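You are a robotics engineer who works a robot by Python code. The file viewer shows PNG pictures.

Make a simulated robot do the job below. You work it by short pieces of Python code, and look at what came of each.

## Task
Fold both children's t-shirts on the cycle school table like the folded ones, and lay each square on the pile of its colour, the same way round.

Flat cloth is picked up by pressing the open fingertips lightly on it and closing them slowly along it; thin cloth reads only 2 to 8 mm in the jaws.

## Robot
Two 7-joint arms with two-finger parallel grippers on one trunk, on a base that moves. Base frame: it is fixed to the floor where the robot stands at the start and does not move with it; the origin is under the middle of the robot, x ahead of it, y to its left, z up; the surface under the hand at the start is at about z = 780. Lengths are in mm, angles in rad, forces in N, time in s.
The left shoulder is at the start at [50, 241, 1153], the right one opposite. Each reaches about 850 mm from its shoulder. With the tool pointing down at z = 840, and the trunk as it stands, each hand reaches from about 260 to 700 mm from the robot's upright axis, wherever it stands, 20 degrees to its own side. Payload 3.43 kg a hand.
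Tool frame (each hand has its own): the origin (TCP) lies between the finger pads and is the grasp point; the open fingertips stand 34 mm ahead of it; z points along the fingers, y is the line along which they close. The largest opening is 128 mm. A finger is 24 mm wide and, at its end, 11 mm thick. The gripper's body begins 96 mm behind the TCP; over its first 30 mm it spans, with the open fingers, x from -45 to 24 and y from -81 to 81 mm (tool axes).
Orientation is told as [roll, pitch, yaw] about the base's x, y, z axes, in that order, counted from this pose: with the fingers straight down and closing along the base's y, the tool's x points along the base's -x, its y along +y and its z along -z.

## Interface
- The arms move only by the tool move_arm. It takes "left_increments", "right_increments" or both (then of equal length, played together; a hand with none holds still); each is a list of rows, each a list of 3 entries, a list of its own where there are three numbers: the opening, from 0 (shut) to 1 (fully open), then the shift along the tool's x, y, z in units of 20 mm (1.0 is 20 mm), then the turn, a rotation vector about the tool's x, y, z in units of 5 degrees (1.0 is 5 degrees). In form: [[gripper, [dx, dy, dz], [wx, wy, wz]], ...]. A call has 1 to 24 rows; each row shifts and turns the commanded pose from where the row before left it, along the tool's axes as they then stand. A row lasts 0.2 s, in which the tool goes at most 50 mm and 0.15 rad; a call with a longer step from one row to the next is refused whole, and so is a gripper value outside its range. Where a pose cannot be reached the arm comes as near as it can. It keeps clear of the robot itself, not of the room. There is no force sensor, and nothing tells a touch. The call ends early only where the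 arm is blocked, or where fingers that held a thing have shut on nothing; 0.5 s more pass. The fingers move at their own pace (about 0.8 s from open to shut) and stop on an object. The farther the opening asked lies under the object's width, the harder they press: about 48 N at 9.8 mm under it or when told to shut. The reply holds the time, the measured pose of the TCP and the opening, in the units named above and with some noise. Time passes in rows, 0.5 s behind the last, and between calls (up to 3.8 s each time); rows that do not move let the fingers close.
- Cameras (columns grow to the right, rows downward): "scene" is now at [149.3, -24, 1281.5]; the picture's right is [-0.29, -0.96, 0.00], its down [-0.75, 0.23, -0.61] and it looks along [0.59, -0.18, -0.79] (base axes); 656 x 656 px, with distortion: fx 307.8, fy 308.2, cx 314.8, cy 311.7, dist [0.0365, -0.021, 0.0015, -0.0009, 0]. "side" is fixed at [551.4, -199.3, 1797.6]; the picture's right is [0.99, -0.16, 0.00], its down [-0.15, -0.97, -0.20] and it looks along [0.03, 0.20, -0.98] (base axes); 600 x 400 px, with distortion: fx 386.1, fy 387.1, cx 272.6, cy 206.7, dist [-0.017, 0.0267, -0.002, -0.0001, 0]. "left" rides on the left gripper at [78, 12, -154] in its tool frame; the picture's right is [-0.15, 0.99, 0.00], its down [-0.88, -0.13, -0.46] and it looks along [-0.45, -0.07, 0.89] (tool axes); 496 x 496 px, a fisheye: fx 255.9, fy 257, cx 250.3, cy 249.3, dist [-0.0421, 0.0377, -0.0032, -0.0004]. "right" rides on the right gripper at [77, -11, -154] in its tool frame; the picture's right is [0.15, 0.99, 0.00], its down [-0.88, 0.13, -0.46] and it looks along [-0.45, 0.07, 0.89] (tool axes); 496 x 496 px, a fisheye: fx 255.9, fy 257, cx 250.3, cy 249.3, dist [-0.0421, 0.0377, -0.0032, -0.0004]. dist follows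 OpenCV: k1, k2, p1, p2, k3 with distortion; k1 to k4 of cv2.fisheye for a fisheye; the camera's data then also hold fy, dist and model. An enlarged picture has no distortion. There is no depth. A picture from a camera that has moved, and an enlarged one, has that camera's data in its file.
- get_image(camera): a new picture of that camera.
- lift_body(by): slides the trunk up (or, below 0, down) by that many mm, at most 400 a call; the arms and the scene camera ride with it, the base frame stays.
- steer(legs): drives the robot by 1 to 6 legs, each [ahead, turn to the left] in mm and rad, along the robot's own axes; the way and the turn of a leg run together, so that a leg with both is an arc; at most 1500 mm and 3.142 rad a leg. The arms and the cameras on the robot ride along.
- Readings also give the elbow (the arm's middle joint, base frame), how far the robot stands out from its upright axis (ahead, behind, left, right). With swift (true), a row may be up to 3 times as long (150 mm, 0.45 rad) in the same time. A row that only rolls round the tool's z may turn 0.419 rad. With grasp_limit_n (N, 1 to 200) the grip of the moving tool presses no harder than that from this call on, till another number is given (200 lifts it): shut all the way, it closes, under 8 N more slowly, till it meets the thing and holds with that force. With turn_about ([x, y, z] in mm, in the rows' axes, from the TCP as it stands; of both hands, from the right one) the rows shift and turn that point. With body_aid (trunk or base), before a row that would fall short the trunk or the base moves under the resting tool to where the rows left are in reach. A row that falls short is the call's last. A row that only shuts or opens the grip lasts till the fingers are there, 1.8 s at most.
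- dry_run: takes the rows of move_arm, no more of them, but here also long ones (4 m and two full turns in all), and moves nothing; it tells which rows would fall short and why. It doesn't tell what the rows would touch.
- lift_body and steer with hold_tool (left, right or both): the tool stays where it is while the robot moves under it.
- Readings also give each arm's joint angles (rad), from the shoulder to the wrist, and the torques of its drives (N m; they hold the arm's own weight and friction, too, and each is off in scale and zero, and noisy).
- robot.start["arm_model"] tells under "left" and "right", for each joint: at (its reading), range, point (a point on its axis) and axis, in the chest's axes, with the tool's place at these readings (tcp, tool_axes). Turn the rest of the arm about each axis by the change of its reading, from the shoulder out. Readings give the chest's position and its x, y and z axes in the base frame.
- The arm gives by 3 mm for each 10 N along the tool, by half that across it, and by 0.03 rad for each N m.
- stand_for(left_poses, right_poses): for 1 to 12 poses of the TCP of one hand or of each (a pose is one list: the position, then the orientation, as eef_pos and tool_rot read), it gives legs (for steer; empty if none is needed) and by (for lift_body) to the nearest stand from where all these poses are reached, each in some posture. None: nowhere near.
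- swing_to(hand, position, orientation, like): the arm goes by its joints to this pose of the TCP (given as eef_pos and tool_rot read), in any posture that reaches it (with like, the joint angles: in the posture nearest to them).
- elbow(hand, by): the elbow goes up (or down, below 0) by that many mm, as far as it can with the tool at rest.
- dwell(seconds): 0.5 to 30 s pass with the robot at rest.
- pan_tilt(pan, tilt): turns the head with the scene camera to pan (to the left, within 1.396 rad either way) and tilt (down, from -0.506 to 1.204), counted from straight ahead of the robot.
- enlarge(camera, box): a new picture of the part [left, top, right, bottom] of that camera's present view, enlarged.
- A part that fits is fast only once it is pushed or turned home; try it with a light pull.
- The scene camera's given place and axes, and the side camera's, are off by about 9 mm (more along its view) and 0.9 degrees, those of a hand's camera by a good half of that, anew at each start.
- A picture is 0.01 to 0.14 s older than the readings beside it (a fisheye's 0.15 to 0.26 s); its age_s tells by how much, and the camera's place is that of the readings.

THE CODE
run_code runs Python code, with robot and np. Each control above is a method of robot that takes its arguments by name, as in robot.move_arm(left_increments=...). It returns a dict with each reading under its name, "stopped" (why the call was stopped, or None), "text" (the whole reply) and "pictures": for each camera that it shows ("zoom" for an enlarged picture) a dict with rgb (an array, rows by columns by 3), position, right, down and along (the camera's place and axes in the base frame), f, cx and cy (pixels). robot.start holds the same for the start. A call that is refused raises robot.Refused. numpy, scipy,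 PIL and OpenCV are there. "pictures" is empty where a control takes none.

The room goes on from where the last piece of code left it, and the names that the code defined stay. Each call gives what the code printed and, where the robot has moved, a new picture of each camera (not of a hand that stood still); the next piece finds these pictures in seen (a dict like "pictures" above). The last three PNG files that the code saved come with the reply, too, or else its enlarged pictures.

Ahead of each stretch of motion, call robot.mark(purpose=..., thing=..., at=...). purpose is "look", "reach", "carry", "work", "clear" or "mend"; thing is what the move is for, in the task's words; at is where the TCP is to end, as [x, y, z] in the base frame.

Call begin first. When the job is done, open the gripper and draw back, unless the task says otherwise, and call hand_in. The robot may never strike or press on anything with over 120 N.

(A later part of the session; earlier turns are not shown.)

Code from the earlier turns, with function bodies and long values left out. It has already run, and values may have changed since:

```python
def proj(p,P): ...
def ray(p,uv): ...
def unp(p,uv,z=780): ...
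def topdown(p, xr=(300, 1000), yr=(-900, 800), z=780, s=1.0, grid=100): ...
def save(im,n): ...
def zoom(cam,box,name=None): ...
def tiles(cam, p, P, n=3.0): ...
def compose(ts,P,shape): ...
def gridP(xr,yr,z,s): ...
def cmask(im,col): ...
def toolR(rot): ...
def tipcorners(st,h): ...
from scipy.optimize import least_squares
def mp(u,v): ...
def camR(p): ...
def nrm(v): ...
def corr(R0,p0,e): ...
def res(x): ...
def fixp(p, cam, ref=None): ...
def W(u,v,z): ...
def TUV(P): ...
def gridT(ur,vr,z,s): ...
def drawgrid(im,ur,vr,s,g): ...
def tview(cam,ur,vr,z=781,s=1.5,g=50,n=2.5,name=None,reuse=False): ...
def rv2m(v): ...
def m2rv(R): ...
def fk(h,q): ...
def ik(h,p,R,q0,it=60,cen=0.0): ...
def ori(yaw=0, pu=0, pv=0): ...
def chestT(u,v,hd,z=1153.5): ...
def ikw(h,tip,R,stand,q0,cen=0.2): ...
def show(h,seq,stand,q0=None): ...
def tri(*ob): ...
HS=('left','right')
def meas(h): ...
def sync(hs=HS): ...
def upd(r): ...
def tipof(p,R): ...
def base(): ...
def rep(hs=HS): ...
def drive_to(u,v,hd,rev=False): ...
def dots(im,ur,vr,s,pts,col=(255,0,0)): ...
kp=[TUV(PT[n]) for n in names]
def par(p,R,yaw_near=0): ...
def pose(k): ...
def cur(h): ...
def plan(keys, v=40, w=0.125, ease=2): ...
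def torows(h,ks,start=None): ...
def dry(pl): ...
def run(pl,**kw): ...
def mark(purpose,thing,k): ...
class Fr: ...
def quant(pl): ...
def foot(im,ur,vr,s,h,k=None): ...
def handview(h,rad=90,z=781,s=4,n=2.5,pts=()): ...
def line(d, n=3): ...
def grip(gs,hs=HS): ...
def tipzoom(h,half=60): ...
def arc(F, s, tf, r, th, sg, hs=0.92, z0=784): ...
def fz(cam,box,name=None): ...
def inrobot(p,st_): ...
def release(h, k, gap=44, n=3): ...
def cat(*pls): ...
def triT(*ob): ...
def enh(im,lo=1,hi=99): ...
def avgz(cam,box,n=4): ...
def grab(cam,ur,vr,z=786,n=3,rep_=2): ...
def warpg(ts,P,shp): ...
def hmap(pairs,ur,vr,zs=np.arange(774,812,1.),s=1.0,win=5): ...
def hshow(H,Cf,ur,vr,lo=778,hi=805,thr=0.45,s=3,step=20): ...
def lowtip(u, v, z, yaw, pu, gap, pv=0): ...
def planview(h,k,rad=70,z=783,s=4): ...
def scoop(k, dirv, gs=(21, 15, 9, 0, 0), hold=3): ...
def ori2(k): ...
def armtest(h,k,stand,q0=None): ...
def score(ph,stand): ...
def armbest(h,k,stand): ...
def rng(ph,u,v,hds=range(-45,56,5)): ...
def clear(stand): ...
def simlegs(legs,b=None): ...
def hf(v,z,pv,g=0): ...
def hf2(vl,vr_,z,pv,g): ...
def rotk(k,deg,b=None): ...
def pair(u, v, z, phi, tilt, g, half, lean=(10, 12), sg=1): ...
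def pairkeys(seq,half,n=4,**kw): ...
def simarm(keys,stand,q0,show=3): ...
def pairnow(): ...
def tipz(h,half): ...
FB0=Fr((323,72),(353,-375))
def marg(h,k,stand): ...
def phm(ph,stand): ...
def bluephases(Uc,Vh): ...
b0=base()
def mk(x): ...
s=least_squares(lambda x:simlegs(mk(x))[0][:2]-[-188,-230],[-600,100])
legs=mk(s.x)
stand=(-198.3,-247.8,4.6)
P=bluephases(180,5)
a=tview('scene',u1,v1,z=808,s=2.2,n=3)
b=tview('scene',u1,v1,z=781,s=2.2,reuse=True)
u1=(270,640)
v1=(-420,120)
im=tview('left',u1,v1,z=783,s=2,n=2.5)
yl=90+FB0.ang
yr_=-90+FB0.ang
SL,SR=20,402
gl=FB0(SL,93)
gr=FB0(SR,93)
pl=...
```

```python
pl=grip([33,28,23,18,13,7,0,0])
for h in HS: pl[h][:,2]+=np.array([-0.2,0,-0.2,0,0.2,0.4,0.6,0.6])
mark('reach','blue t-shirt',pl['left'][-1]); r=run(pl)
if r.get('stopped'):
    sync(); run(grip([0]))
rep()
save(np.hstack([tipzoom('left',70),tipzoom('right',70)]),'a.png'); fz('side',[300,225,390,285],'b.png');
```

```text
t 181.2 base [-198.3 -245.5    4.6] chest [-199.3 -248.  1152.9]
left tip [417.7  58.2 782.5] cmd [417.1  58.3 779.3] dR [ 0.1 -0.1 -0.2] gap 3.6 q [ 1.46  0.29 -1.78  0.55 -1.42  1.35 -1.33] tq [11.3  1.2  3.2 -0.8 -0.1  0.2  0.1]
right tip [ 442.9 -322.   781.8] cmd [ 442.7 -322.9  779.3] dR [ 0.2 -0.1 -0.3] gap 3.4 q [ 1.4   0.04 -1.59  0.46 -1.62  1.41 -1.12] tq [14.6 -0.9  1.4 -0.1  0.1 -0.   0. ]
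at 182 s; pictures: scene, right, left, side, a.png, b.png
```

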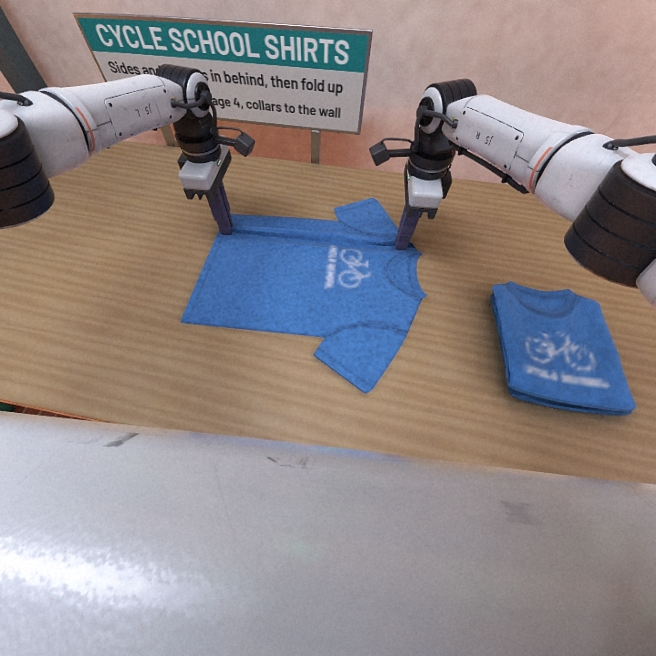

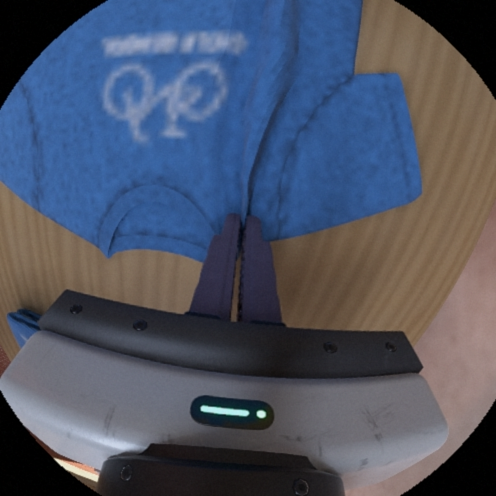

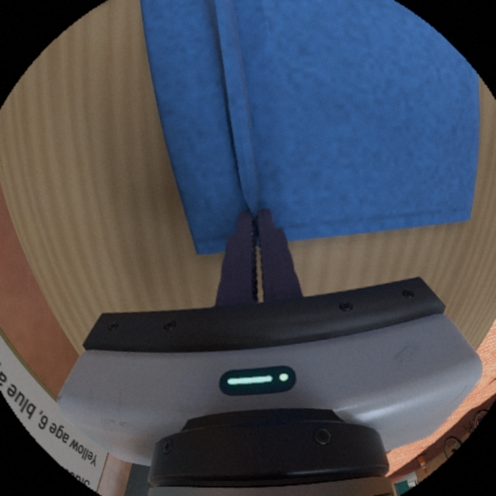

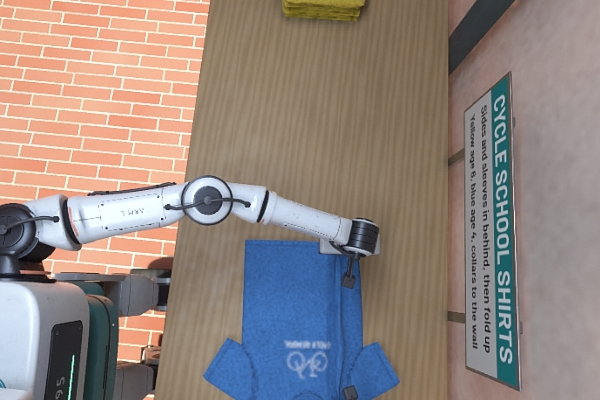

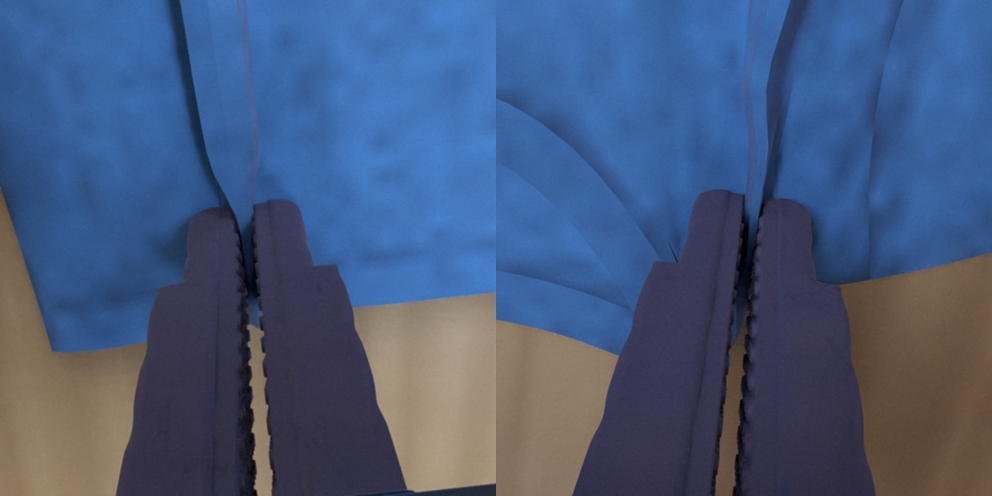

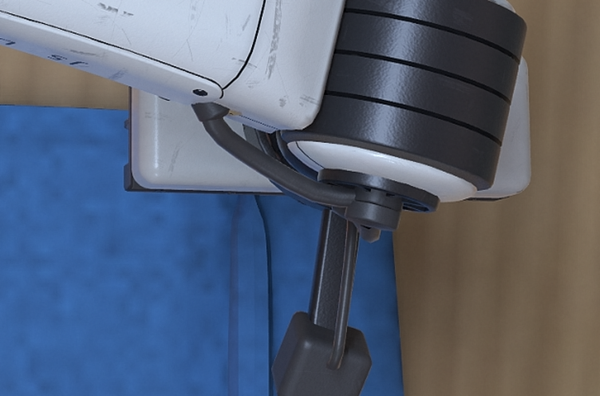

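```python
def wide(u,v,z,ang,pu,g=0,half=191.3):
    a=np.radians(ang); d=np.array([-np.sin(a),np.cos(a)]); c=np.array([u,v]); pu=np.broadcast_to(pu,2)
    return {'left':(*(c+half*d),z,90+ang,pu[0]*np.cos(a),pu[0]*np.sin(a),g),'right':(*(c-half*d),z,-90+ang,pu[1]*np.cos(a),pu[1]*np.sin(a),g)}
def wkeys(seq): 
    ps=[wide(*s) for s in seq]; return {h:[p[h] for p in ps] for h in HS}
pl=plan(wkeys([(428,-132,830,3.8,3),(425,-140,940,3.3,14),(445,-175,1060,1.6,32),(485,-208,1122,0.3,45),(505,-216,1135,0,48)]),v=30,w=0.1,ease=2)
if 'every row' in dry(pl):
    mark('work','blue t-shirt',pl['right'][-1]); r=run(pl); rep()
    fz('side',[290,200,470,400],'a.png')
```

```text
DRY 16 rows: every row is in reach
t 185.5 base [-198.3 -245.5    4.6] chest [-198.3 -247.9 1152.9]
left tip [ 505.   -25.4 1134.9] cmd [ 505.   -24.7 1135. ] dR [ 0.2 -0.1 -0. ] gap 3.4 q [ 2.    0.54 -1.73  1.36 -1.82  1.1  -0.73] tq [12.1  0.2  8.5 -2.5 -0.8 -1.   0.1]
right tip [ 504.9 -407.7 1135.3] cmd [ 505.  -407.3 1135. ] dR [-0.1 -0.3  0.1] gap 3.2 q [ 1.88  0.66 -1.5   1.53 -2.03  1.35 -0.6 ] tq [14.6 -0.2  5.9 -2.  -0.9 -0.4  0.1]
at 186 s; pictures: scene, right, left, side, a.png
```

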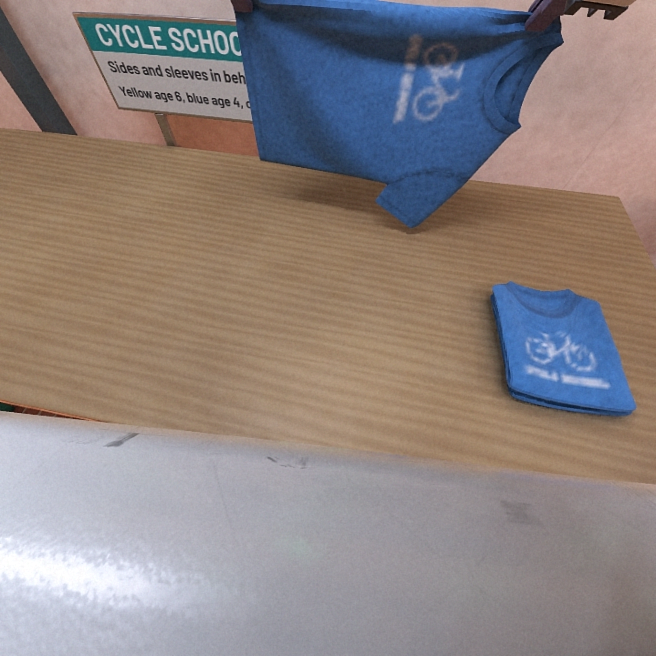

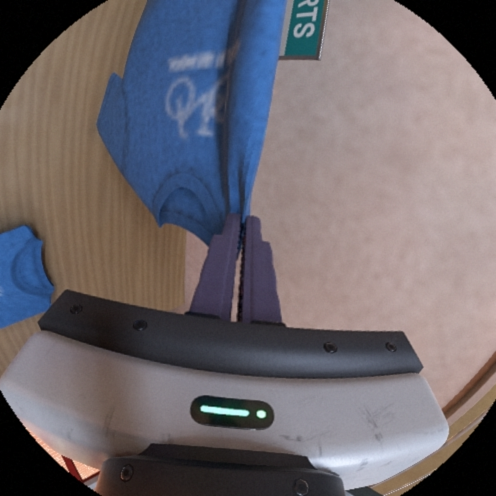

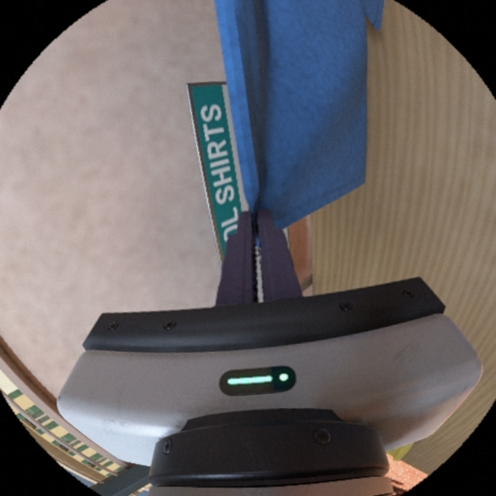

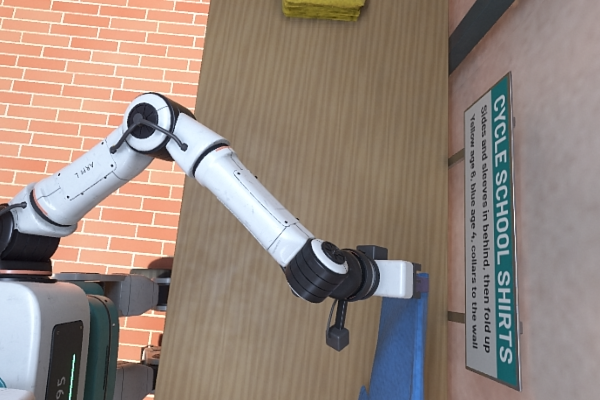

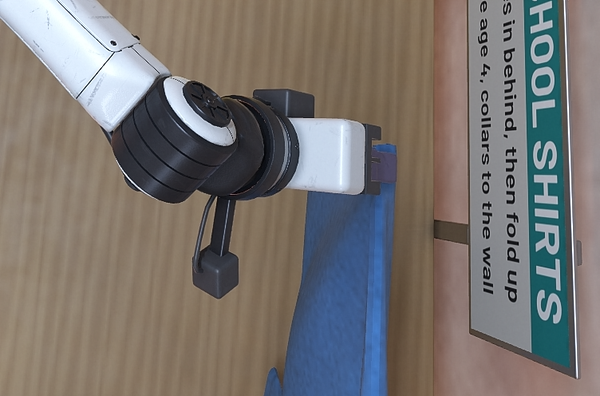

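```python
pS=fixp(seen['scene'],'scene'); pL=fixp(seen['left'],'left'); pR=fixp(seen['right'],'right'); pD=fixp(seen['side'],'side')
print('tip',triT((pS,(411,228)),(pR,(97,126))))
print('sleeve low corner',triT((pS,(376,199)),(pR,(113,73)),(pL,(380,29))))
print('hem corner',triT((pS,(260,160)),(pL,(364,184))))
print('collar low',triT((pS,(520,126)),(pR,(160,224))))
fz('scene',[340,100,540,260],'a.png');
```

```text
tip (array([ 480., -337.,  801.]), [np.float64(0.6), np.float64(0.6)])
sleeve low corner (array([ 481., -253.,  859.]), [np.float64(1.4), np.float64(1.9), np.float64(2.9)])
hem corner (array([516.,  -5., 894.]), [np.float64(1.6), np.float64(1.6)])
collar low (array([ 502., -450., 1008.]), [np.float64(1.7), np.float64(1.7)])
at 188 s; pictures: a.png
```

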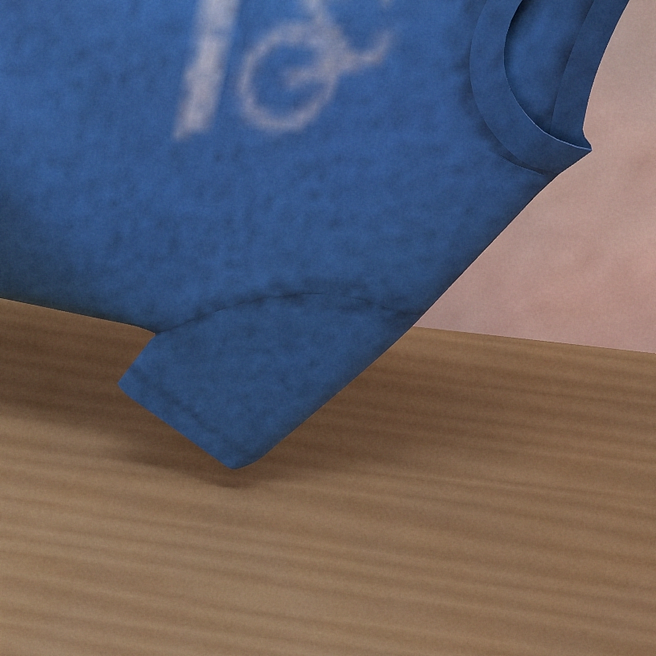

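```python
vc=-216
seq=[(530,vc,1128,0,48),(500,vc,1105,0,47),(452,vc,1088,0,45),(415,vc,1057,0,41),(383,vc,1026,0,37),(348,vc,1006,0,33),(315,vc,978,0,29),(262,vc,930,0,22)]
pl=plan(wkeys(seq),v=24,w=0.1,ease=1)
seq2=[(188,vc,858,0,(15,12)),(143,vc,815,0,(12,7)),(121,vc,799,0,(11,5))]
pla=plan(wkeys(seq+seq2),v=26,w=0.1,ease=1); print(len(pla['left']))
if 'every row' in dry(pla):
    mark('work','blue t-shirt',pla['right'][-1]); r=run(pla); rep()
    ur=(60,500); vr=(-500,50); tview('scene',ur,vr,z=784,s=2,n=3,name='a.png')
```

```text
23
DRY 23 rows: every row is in reach
t 192.6 base [-198.3 -245.5    4.6] chest [-198.4 -247.8 1152.1]
left tip [120.1 -24.5 799.9] cmd [121.  -24.7 799. ] dR [-0.2 -0.  -0.1] gap 3.2 q [ 1.68  0.95 -2.07  2.42 -2.05  1.23 -0.09] tq [ 7.6 -0.3  6.3  1.4 -0.  -0.1 -0.1]
right tip [ 121.  -407.9  798.5] cmd [ 121.  -407.3  799. ] dR [0.1 0.2 0. ] gap 3.2 q [ 1.43  0.93 -1.79  2.42 -1.96  1.42  0.04] tq [ 8.2  0.4  4.3  0.9  0.2  0.1 -0.1]
at 194 s; pictures: scene, right, left, side, a.png
```

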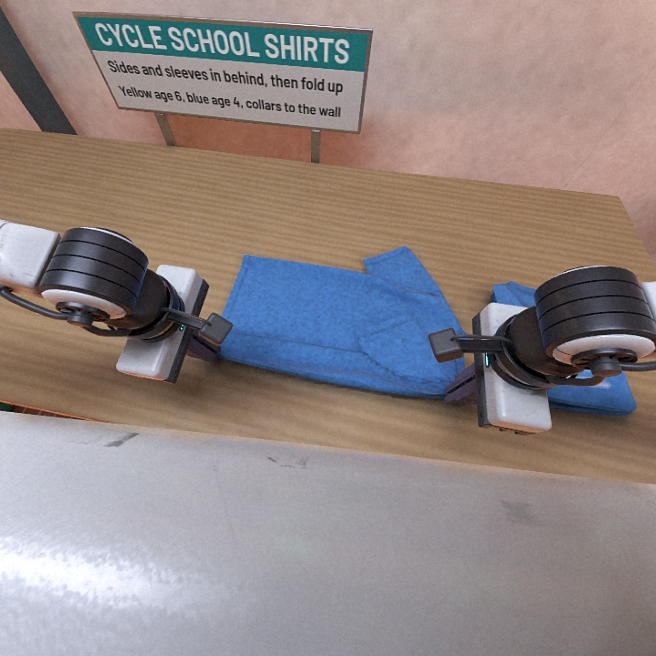

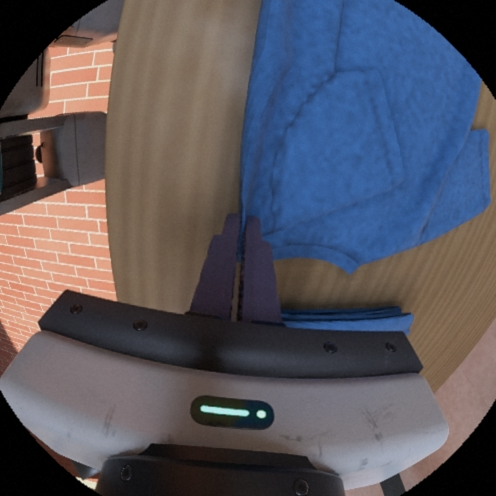

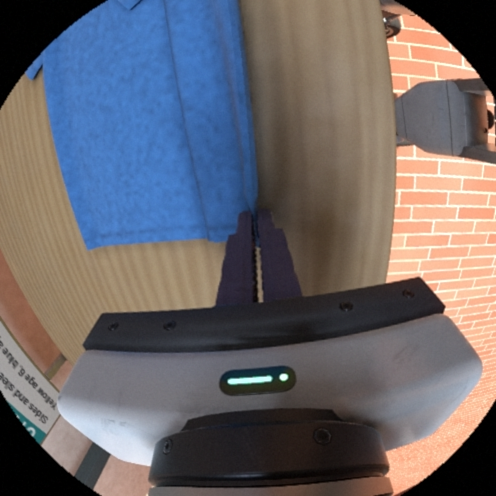

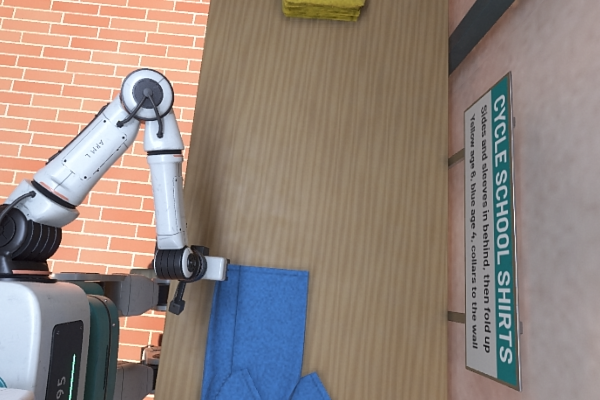

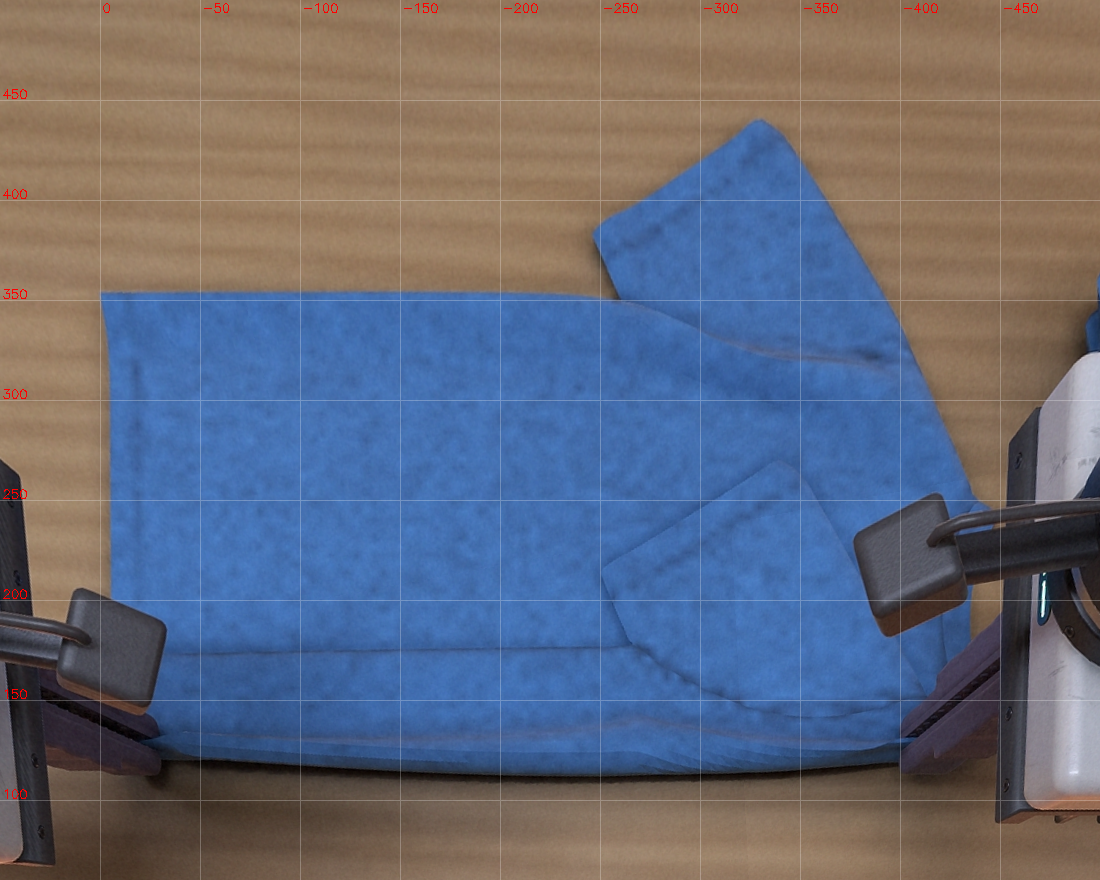

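```python
ks=[wide(116,vc,796,0,(8,3),9),wide(110,vc,796,0,(6,1),18),wide(105,vc,797,0,(4,-1),27),wide(101,vc,800,0,(2,-3),27)]
p1={h:np.array([k[h] for k in ks]) for h in HS}
if 'every row' in dry(p1):
    mark('clear','blue t-shirt',p1['right'][-1]); r=run(p1)
    pl=quant(plan({'left':[(104,-25,832,90,0,0,27),(200,-24,850,90,-2,0,27),(335,-22,818,90,-4,0,27)],'right':[(104,-407,832,-90,-4,0,27),(230,-375,850,-90,-2,0,27),(412,-333,818,-90,0,0,27)]},v=36))
    if 'every row' in dry(pl):
        mark('reach','blue t-shirt',pl['right'][-1]); r=run(pl); rep()
        tview('scene',ur,vr,z=784,s=2,n=3,name='a.png')
```

```text
DRY 4 rows: every row is in reach
DRY 12 rows: every row is in reach
t 198.0 base [-198.3 -245.5    4.6] chest [-198.5 -247.8 1152.6]
left tip [333.8 -22.7 818.5] cmd [335. -22. 818.] dR [-0.1  0.1 -0. ] gap 27.4 q [ 1.62  0.45 -1.88  1.2  -1.38  1.38 -0.94] tq [12.9  0.7  7.9 -1.  -0.1 -0.2  0.1]
right tip [ 411.1 -332.8  817.6] cmd [ 412. -333.  818.] dR [-0.1  0.1  0.1] gap 27.4 q [ 1.48  0.26 -1.64  0.91 -1.58  1.45 -0.83] tq [18.3  0.3  3.8 -0.4  0.  -0.   0. ]
at 198 s; pictures: scene, right, left, side, a.png
```

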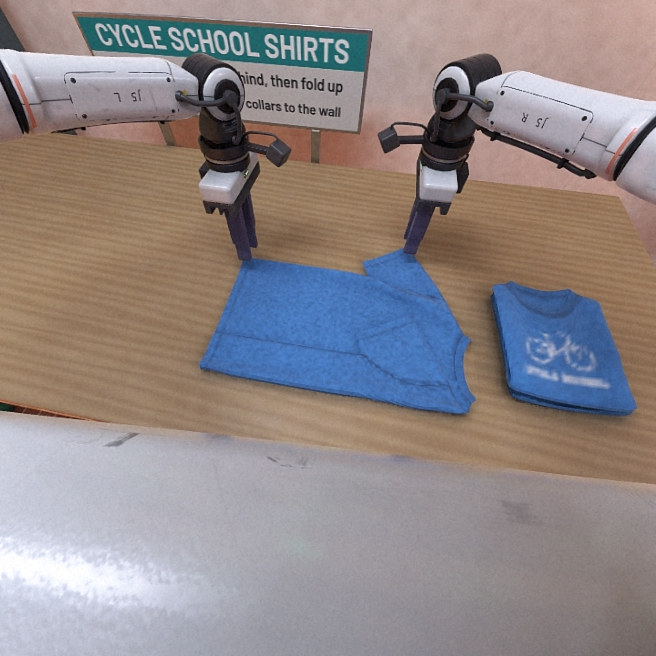

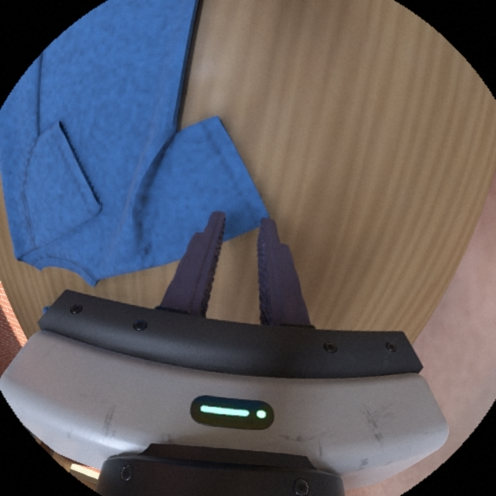

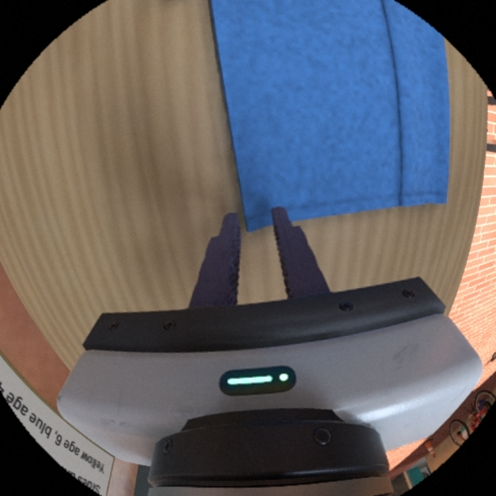

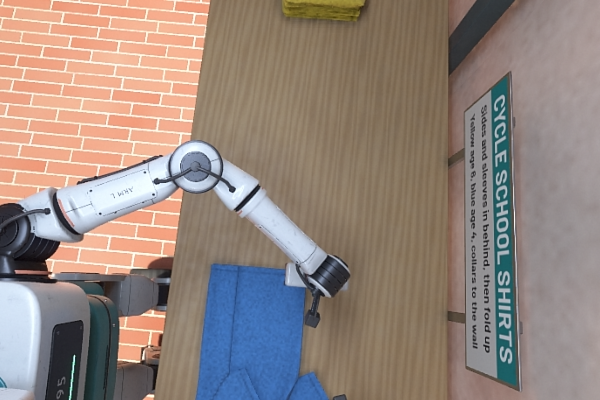

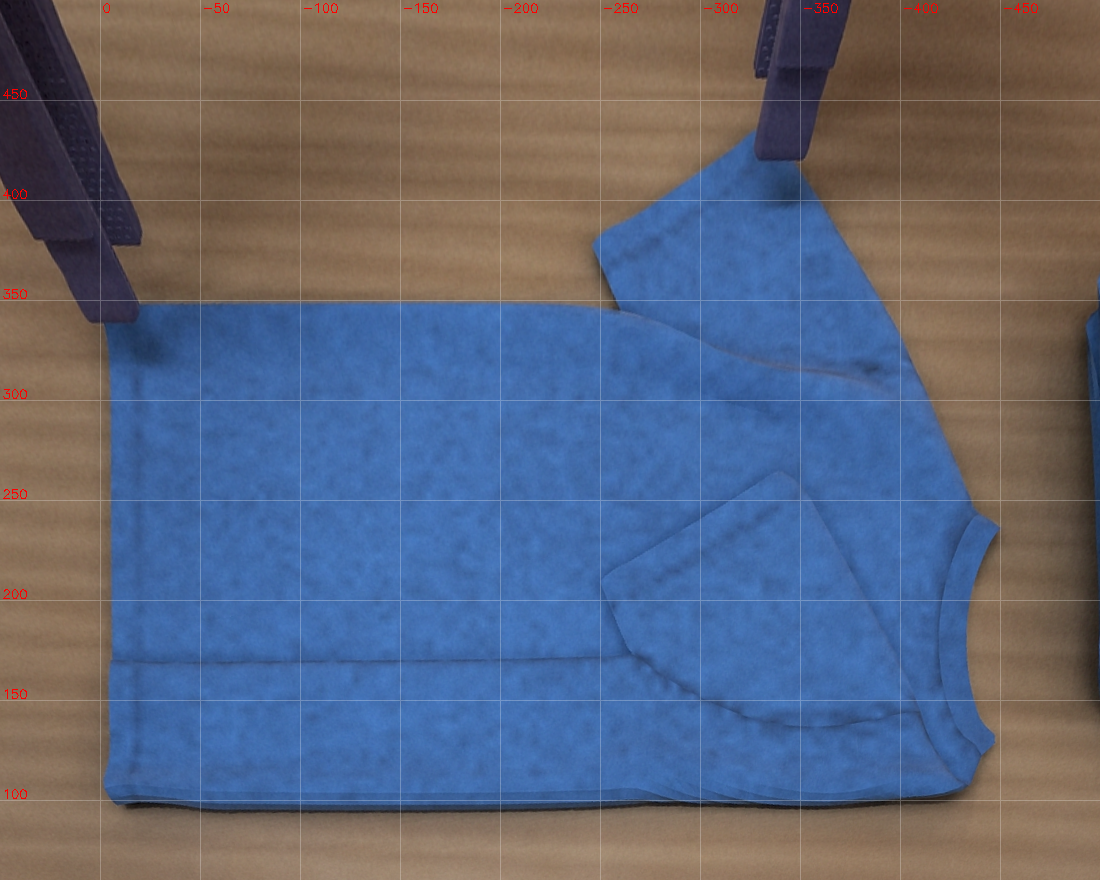

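```python
FB=Fr((184,-4),(184,-448))
kL=(337.5,-23,779,90,-4,0,27); kR=(423,-331,779.7,-90,-1,0,27)
save(np.hstack([planview('left',kL),planview('right',kR)]),'a.png')
```

```text
at 198 s; pictures: a.png
```

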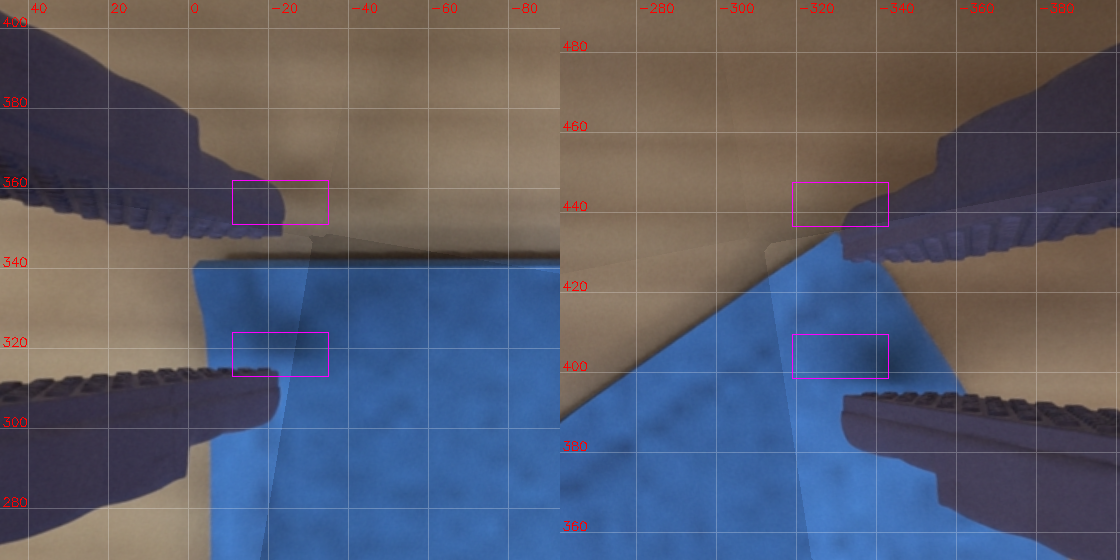

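```python
import inspect
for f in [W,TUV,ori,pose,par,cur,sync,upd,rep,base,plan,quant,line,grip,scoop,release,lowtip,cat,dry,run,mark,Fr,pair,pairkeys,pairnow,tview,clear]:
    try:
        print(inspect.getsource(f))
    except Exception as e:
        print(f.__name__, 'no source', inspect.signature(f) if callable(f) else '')
rep()
```

```text
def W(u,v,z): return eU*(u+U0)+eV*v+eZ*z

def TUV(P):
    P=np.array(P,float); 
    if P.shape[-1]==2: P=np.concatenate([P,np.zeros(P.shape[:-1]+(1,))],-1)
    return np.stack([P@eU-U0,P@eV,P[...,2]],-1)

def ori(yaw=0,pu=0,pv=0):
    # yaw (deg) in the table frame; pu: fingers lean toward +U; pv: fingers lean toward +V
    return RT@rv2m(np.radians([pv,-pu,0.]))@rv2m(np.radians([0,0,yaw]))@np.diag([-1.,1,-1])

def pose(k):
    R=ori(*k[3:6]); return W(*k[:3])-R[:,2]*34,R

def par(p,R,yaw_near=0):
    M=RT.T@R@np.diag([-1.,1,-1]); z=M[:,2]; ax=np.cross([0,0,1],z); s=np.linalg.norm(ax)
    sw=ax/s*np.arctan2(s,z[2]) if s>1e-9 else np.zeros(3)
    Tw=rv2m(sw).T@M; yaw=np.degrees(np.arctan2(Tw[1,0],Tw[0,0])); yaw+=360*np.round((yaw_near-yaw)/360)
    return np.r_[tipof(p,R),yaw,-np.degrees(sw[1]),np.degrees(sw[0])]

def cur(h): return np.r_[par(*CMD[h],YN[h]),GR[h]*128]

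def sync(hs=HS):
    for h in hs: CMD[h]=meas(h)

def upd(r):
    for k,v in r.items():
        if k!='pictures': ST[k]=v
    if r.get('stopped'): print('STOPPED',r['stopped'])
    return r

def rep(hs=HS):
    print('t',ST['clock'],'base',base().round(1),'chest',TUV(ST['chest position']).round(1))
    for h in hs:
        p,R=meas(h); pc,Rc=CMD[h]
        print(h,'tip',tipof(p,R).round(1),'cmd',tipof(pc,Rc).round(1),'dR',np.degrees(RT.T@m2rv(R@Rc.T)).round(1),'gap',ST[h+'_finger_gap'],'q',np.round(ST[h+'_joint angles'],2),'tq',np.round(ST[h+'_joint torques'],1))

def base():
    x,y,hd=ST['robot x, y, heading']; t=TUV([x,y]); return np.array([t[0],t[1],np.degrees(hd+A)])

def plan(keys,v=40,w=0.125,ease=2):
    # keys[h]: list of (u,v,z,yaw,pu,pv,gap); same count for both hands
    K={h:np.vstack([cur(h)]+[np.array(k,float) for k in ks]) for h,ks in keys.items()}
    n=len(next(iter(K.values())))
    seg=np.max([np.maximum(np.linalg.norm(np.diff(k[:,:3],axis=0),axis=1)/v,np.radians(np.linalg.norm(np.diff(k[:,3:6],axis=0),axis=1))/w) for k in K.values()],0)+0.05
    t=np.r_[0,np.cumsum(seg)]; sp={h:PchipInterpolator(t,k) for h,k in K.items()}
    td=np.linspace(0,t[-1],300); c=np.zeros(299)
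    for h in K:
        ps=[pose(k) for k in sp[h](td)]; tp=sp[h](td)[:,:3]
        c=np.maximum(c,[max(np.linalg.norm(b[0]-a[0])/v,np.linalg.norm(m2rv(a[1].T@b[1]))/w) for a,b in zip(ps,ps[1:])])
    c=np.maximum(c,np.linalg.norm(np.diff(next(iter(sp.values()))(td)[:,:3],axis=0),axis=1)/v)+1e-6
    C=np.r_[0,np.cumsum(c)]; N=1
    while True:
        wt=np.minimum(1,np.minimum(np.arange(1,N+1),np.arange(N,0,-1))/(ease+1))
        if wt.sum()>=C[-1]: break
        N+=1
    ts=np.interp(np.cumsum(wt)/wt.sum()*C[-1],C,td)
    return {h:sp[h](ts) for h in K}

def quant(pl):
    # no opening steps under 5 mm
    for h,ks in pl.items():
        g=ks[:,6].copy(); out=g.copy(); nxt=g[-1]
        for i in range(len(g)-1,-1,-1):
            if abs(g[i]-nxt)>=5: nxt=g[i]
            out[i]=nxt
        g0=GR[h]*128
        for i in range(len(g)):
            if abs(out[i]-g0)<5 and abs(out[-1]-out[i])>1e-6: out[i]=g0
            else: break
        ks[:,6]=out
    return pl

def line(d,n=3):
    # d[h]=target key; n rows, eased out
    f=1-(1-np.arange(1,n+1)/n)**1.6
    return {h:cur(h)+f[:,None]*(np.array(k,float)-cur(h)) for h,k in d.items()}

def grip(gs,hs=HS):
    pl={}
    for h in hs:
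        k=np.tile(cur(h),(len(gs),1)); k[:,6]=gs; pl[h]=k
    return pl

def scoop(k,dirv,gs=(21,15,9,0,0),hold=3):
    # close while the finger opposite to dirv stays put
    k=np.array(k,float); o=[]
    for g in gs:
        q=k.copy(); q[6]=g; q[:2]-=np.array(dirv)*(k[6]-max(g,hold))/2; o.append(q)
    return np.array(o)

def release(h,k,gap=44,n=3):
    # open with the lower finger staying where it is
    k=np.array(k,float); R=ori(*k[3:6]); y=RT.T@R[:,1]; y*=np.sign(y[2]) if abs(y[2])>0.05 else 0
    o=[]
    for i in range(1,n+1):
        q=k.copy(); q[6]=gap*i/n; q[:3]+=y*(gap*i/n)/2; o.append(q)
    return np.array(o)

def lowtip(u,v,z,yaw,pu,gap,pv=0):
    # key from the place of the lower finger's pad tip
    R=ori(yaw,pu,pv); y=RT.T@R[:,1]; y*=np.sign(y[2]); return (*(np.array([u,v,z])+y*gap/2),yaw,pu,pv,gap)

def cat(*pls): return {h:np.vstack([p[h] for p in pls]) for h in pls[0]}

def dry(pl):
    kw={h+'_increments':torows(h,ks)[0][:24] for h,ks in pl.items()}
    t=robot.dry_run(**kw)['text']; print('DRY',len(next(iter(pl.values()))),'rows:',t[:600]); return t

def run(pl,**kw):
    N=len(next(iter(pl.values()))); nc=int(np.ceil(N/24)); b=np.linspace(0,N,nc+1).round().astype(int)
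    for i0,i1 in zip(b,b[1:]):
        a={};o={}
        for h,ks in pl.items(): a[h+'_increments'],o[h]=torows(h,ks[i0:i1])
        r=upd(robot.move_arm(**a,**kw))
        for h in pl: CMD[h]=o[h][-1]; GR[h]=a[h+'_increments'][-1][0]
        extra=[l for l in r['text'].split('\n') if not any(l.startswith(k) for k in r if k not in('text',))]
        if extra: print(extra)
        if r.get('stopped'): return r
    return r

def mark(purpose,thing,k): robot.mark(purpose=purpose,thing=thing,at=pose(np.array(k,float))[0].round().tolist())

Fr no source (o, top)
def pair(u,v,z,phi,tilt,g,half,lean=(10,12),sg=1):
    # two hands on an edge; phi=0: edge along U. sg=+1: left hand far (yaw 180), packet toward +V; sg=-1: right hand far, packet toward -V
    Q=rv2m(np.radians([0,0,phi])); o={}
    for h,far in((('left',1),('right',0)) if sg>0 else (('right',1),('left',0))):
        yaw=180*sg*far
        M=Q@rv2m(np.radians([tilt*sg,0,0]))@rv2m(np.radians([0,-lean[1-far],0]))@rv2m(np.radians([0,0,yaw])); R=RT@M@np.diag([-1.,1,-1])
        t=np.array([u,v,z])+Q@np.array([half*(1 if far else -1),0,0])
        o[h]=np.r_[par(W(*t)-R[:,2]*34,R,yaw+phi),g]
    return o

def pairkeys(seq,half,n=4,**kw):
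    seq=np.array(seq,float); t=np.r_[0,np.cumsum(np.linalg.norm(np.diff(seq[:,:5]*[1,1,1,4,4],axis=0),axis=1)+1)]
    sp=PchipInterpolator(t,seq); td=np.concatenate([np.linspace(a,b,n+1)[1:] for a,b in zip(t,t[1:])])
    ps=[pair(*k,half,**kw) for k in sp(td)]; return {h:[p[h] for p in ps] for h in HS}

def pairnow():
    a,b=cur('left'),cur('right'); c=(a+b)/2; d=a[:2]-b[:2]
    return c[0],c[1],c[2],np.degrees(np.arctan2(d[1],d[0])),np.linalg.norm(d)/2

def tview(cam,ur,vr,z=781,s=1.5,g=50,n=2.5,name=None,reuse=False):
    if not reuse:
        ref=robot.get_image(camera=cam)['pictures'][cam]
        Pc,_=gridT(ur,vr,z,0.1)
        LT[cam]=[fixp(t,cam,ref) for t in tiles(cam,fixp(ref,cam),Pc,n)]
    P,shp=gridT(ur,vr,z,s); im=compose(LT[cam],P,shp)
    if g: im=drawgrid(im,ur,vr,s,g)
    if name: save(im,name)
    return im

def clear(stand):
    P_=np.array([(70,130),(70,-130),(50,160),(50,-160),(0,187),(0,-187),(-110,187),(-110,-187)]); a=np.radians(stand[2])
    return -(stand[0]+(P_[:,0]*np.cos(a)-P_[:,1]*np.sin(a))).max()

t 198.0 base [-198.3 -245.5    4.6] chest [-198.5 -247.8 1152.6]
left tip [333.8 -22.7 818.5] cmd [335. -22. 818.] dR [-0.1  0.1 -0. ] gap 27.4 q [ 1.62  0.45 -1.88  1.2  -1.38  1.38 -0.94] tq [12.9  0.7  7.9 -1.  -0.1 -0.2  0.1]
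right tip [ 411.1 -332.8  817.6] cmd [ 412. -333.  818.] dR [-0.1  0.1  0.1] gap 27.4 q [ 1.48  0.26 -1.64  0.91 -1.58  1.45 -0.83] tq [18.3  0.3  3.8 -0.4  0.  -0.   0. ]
at 198 s; pictures: none, as the robot has not moved
```

```python
a=tview('side',(60,500),(-720,50),z=783,s=1.3,name='a.png')
b=tview('scene',(60,500),(-720,50),z=783,s=1.3,name='b.png')
pl_=robot.get_image(camera='left')['pictures']['left']['rgb']; pr_=robot.get_image(camera='right')['pictures']['right']['rgb']
save(np.hstack([pl_,pr_]),'c.png')
```

```text
at 198 s; pictures: a.png, b.png, c.png
```

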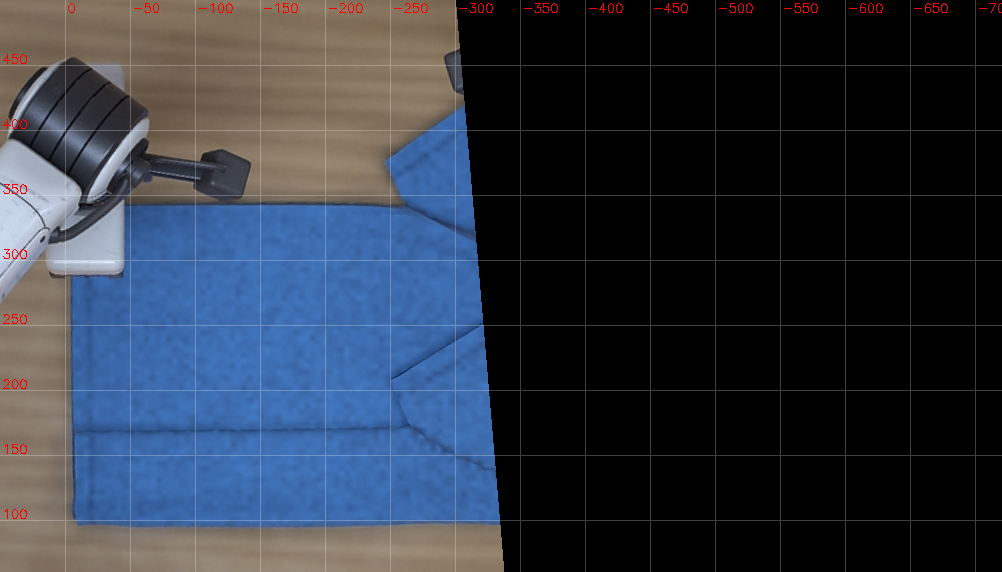

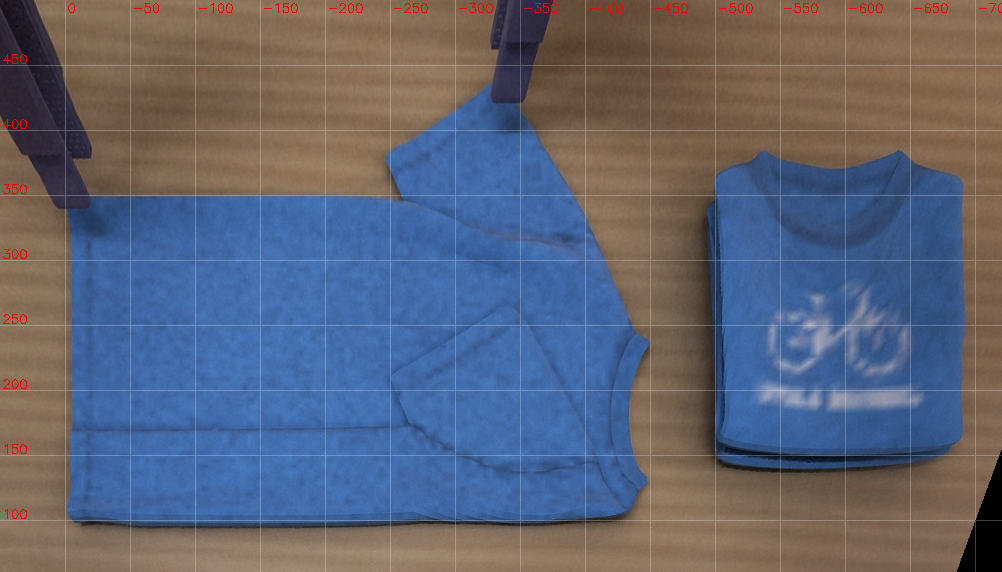

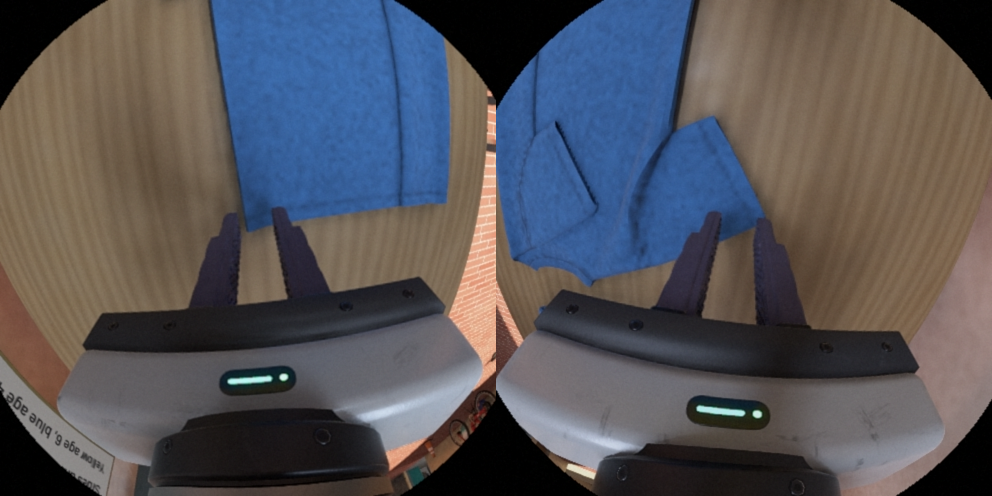

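```python
rep()
kL=np.array((332,-23,779,90,-4,0,27.)); kR=np.array((423.5,-331,779.7,-90,-1,0,27.))
save(np.hstack([planview('left',kL),planview('right',kR)]),'a.png')
print(FB.n if hasattr(FB,'n') else None)
up=lambda k,dz: np.array(k)+[0,0,dz,0,0,0,0]
pl=plan({'left':[up(kL,18),kL],'right':[up(kR,17.3),kR]},v=16,ease=1); dry(pl)
```

```text
t 198.0 base [-198.3 -245.5    4.6] chest [-198.5 -247.8 1152.6]
left tip [333.8 -22.7 818.5] cmd [335. -22. 818.] dR [-0.1  0.1 -0. ] gap 27.4 q [ 1.62  0.45 -1.88  1.2  -1.38  1.38 -0.94] tq [12.9  0.7  7.9 -1.  -0.1 -0.2  0.1]
right tip [ 411.1 -332.8  817.6] cmd [ 412. -333.  818.] dR [-0.1  0.1  0.1] gap 27.4 q [ 1.48  0.26 -1.64  0.91 -1.58  1.45 -0.83] tq [18.3  0.3  3.8 -0.4  0.  -0.   0. ]
[1. 0.]
DRY 4 rows: every row is in reach
at 198 s; pictures: scene, side, a.png
```

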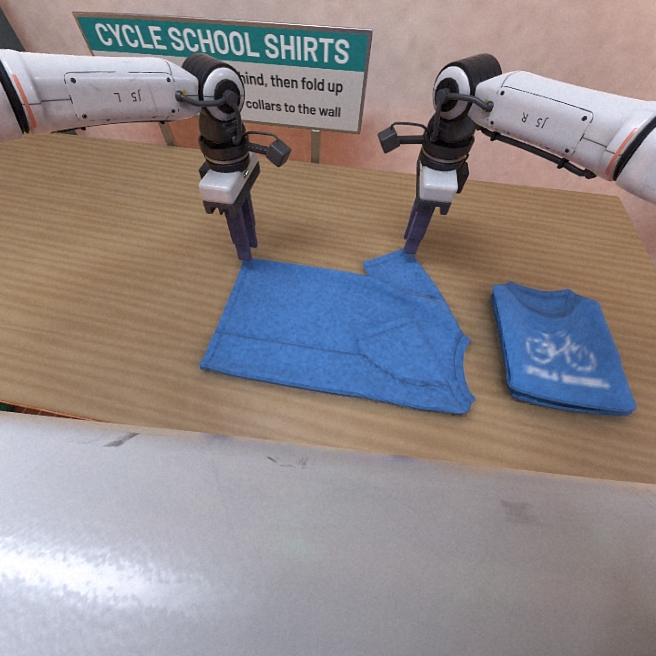

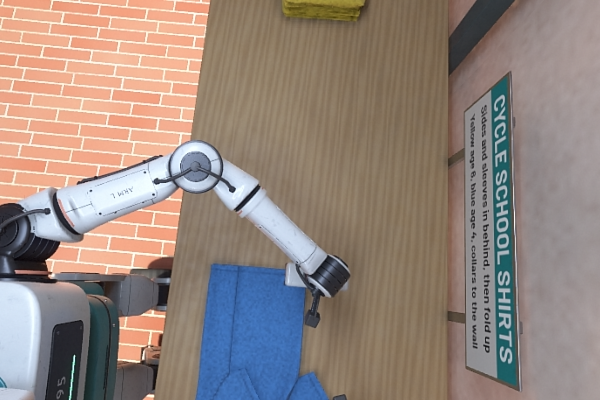

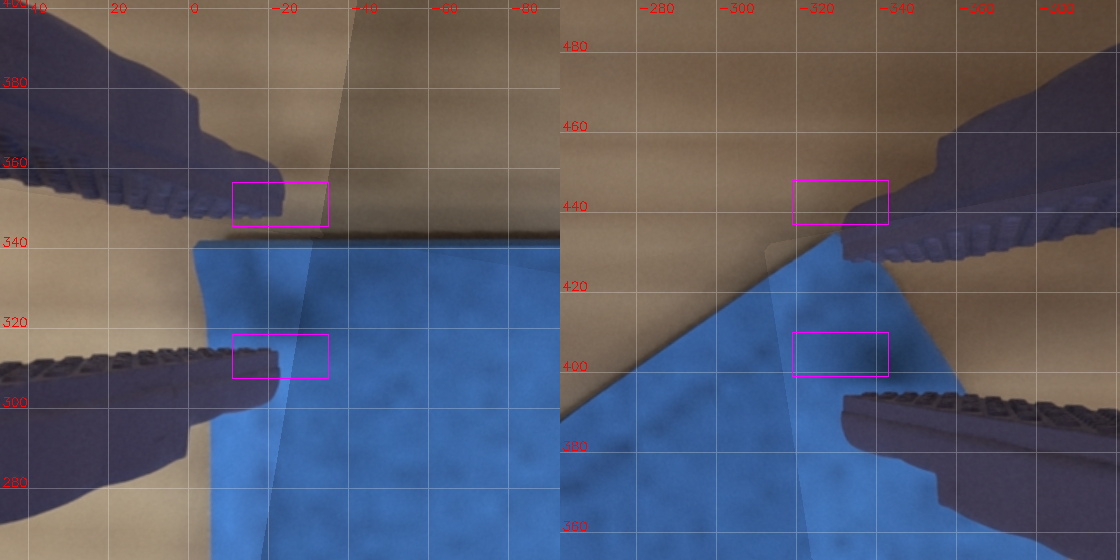

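```python
kL=np.array((333,-23,779,90,-4,0,27.)); kR=np.array((424.5,-331,779.7,-90,-1,0,27.))
mark('reach','blue t-shirt, far side and sleeve',kR)
pl=plan({'left':[up(kL,18),kL],'right':[up(kR,17.3),kR]},v=16,ease=1)
run(pl); rep()
save(np.hstack([tipzoom('left',50),tipzoom('right',50)]),'a.png')
```

```text
t 199.2 base [-198.3 -245.5    4.6] chest [-199.1 -247.9 1152.8]
left tip [332.5 -22.8 781.5] cmd [333. -23. 779.] dR [ 0.  0. -0.] gap 27.2 q [ 1.55  0.44 -1.89  1.18 -1.41  1.31 -0.94] tq [11.5  0.   6.6 -0.6 -0.  -0.5  0. ]
right tip [ 424.5 -330.8  781.5] cmd [ 424.5 -331.   779.7] dR [-0.2 -0.1  0.2] gap 27.4 q [ 1.42  0.15 -1.65  0.68 -1.58  1.41 -0.95] tq [16.6 -0.7  3.2 -0.5  0.2 -0.2 -0. ]
at 199 s; pictures: scene, right, left, side, a.png
```

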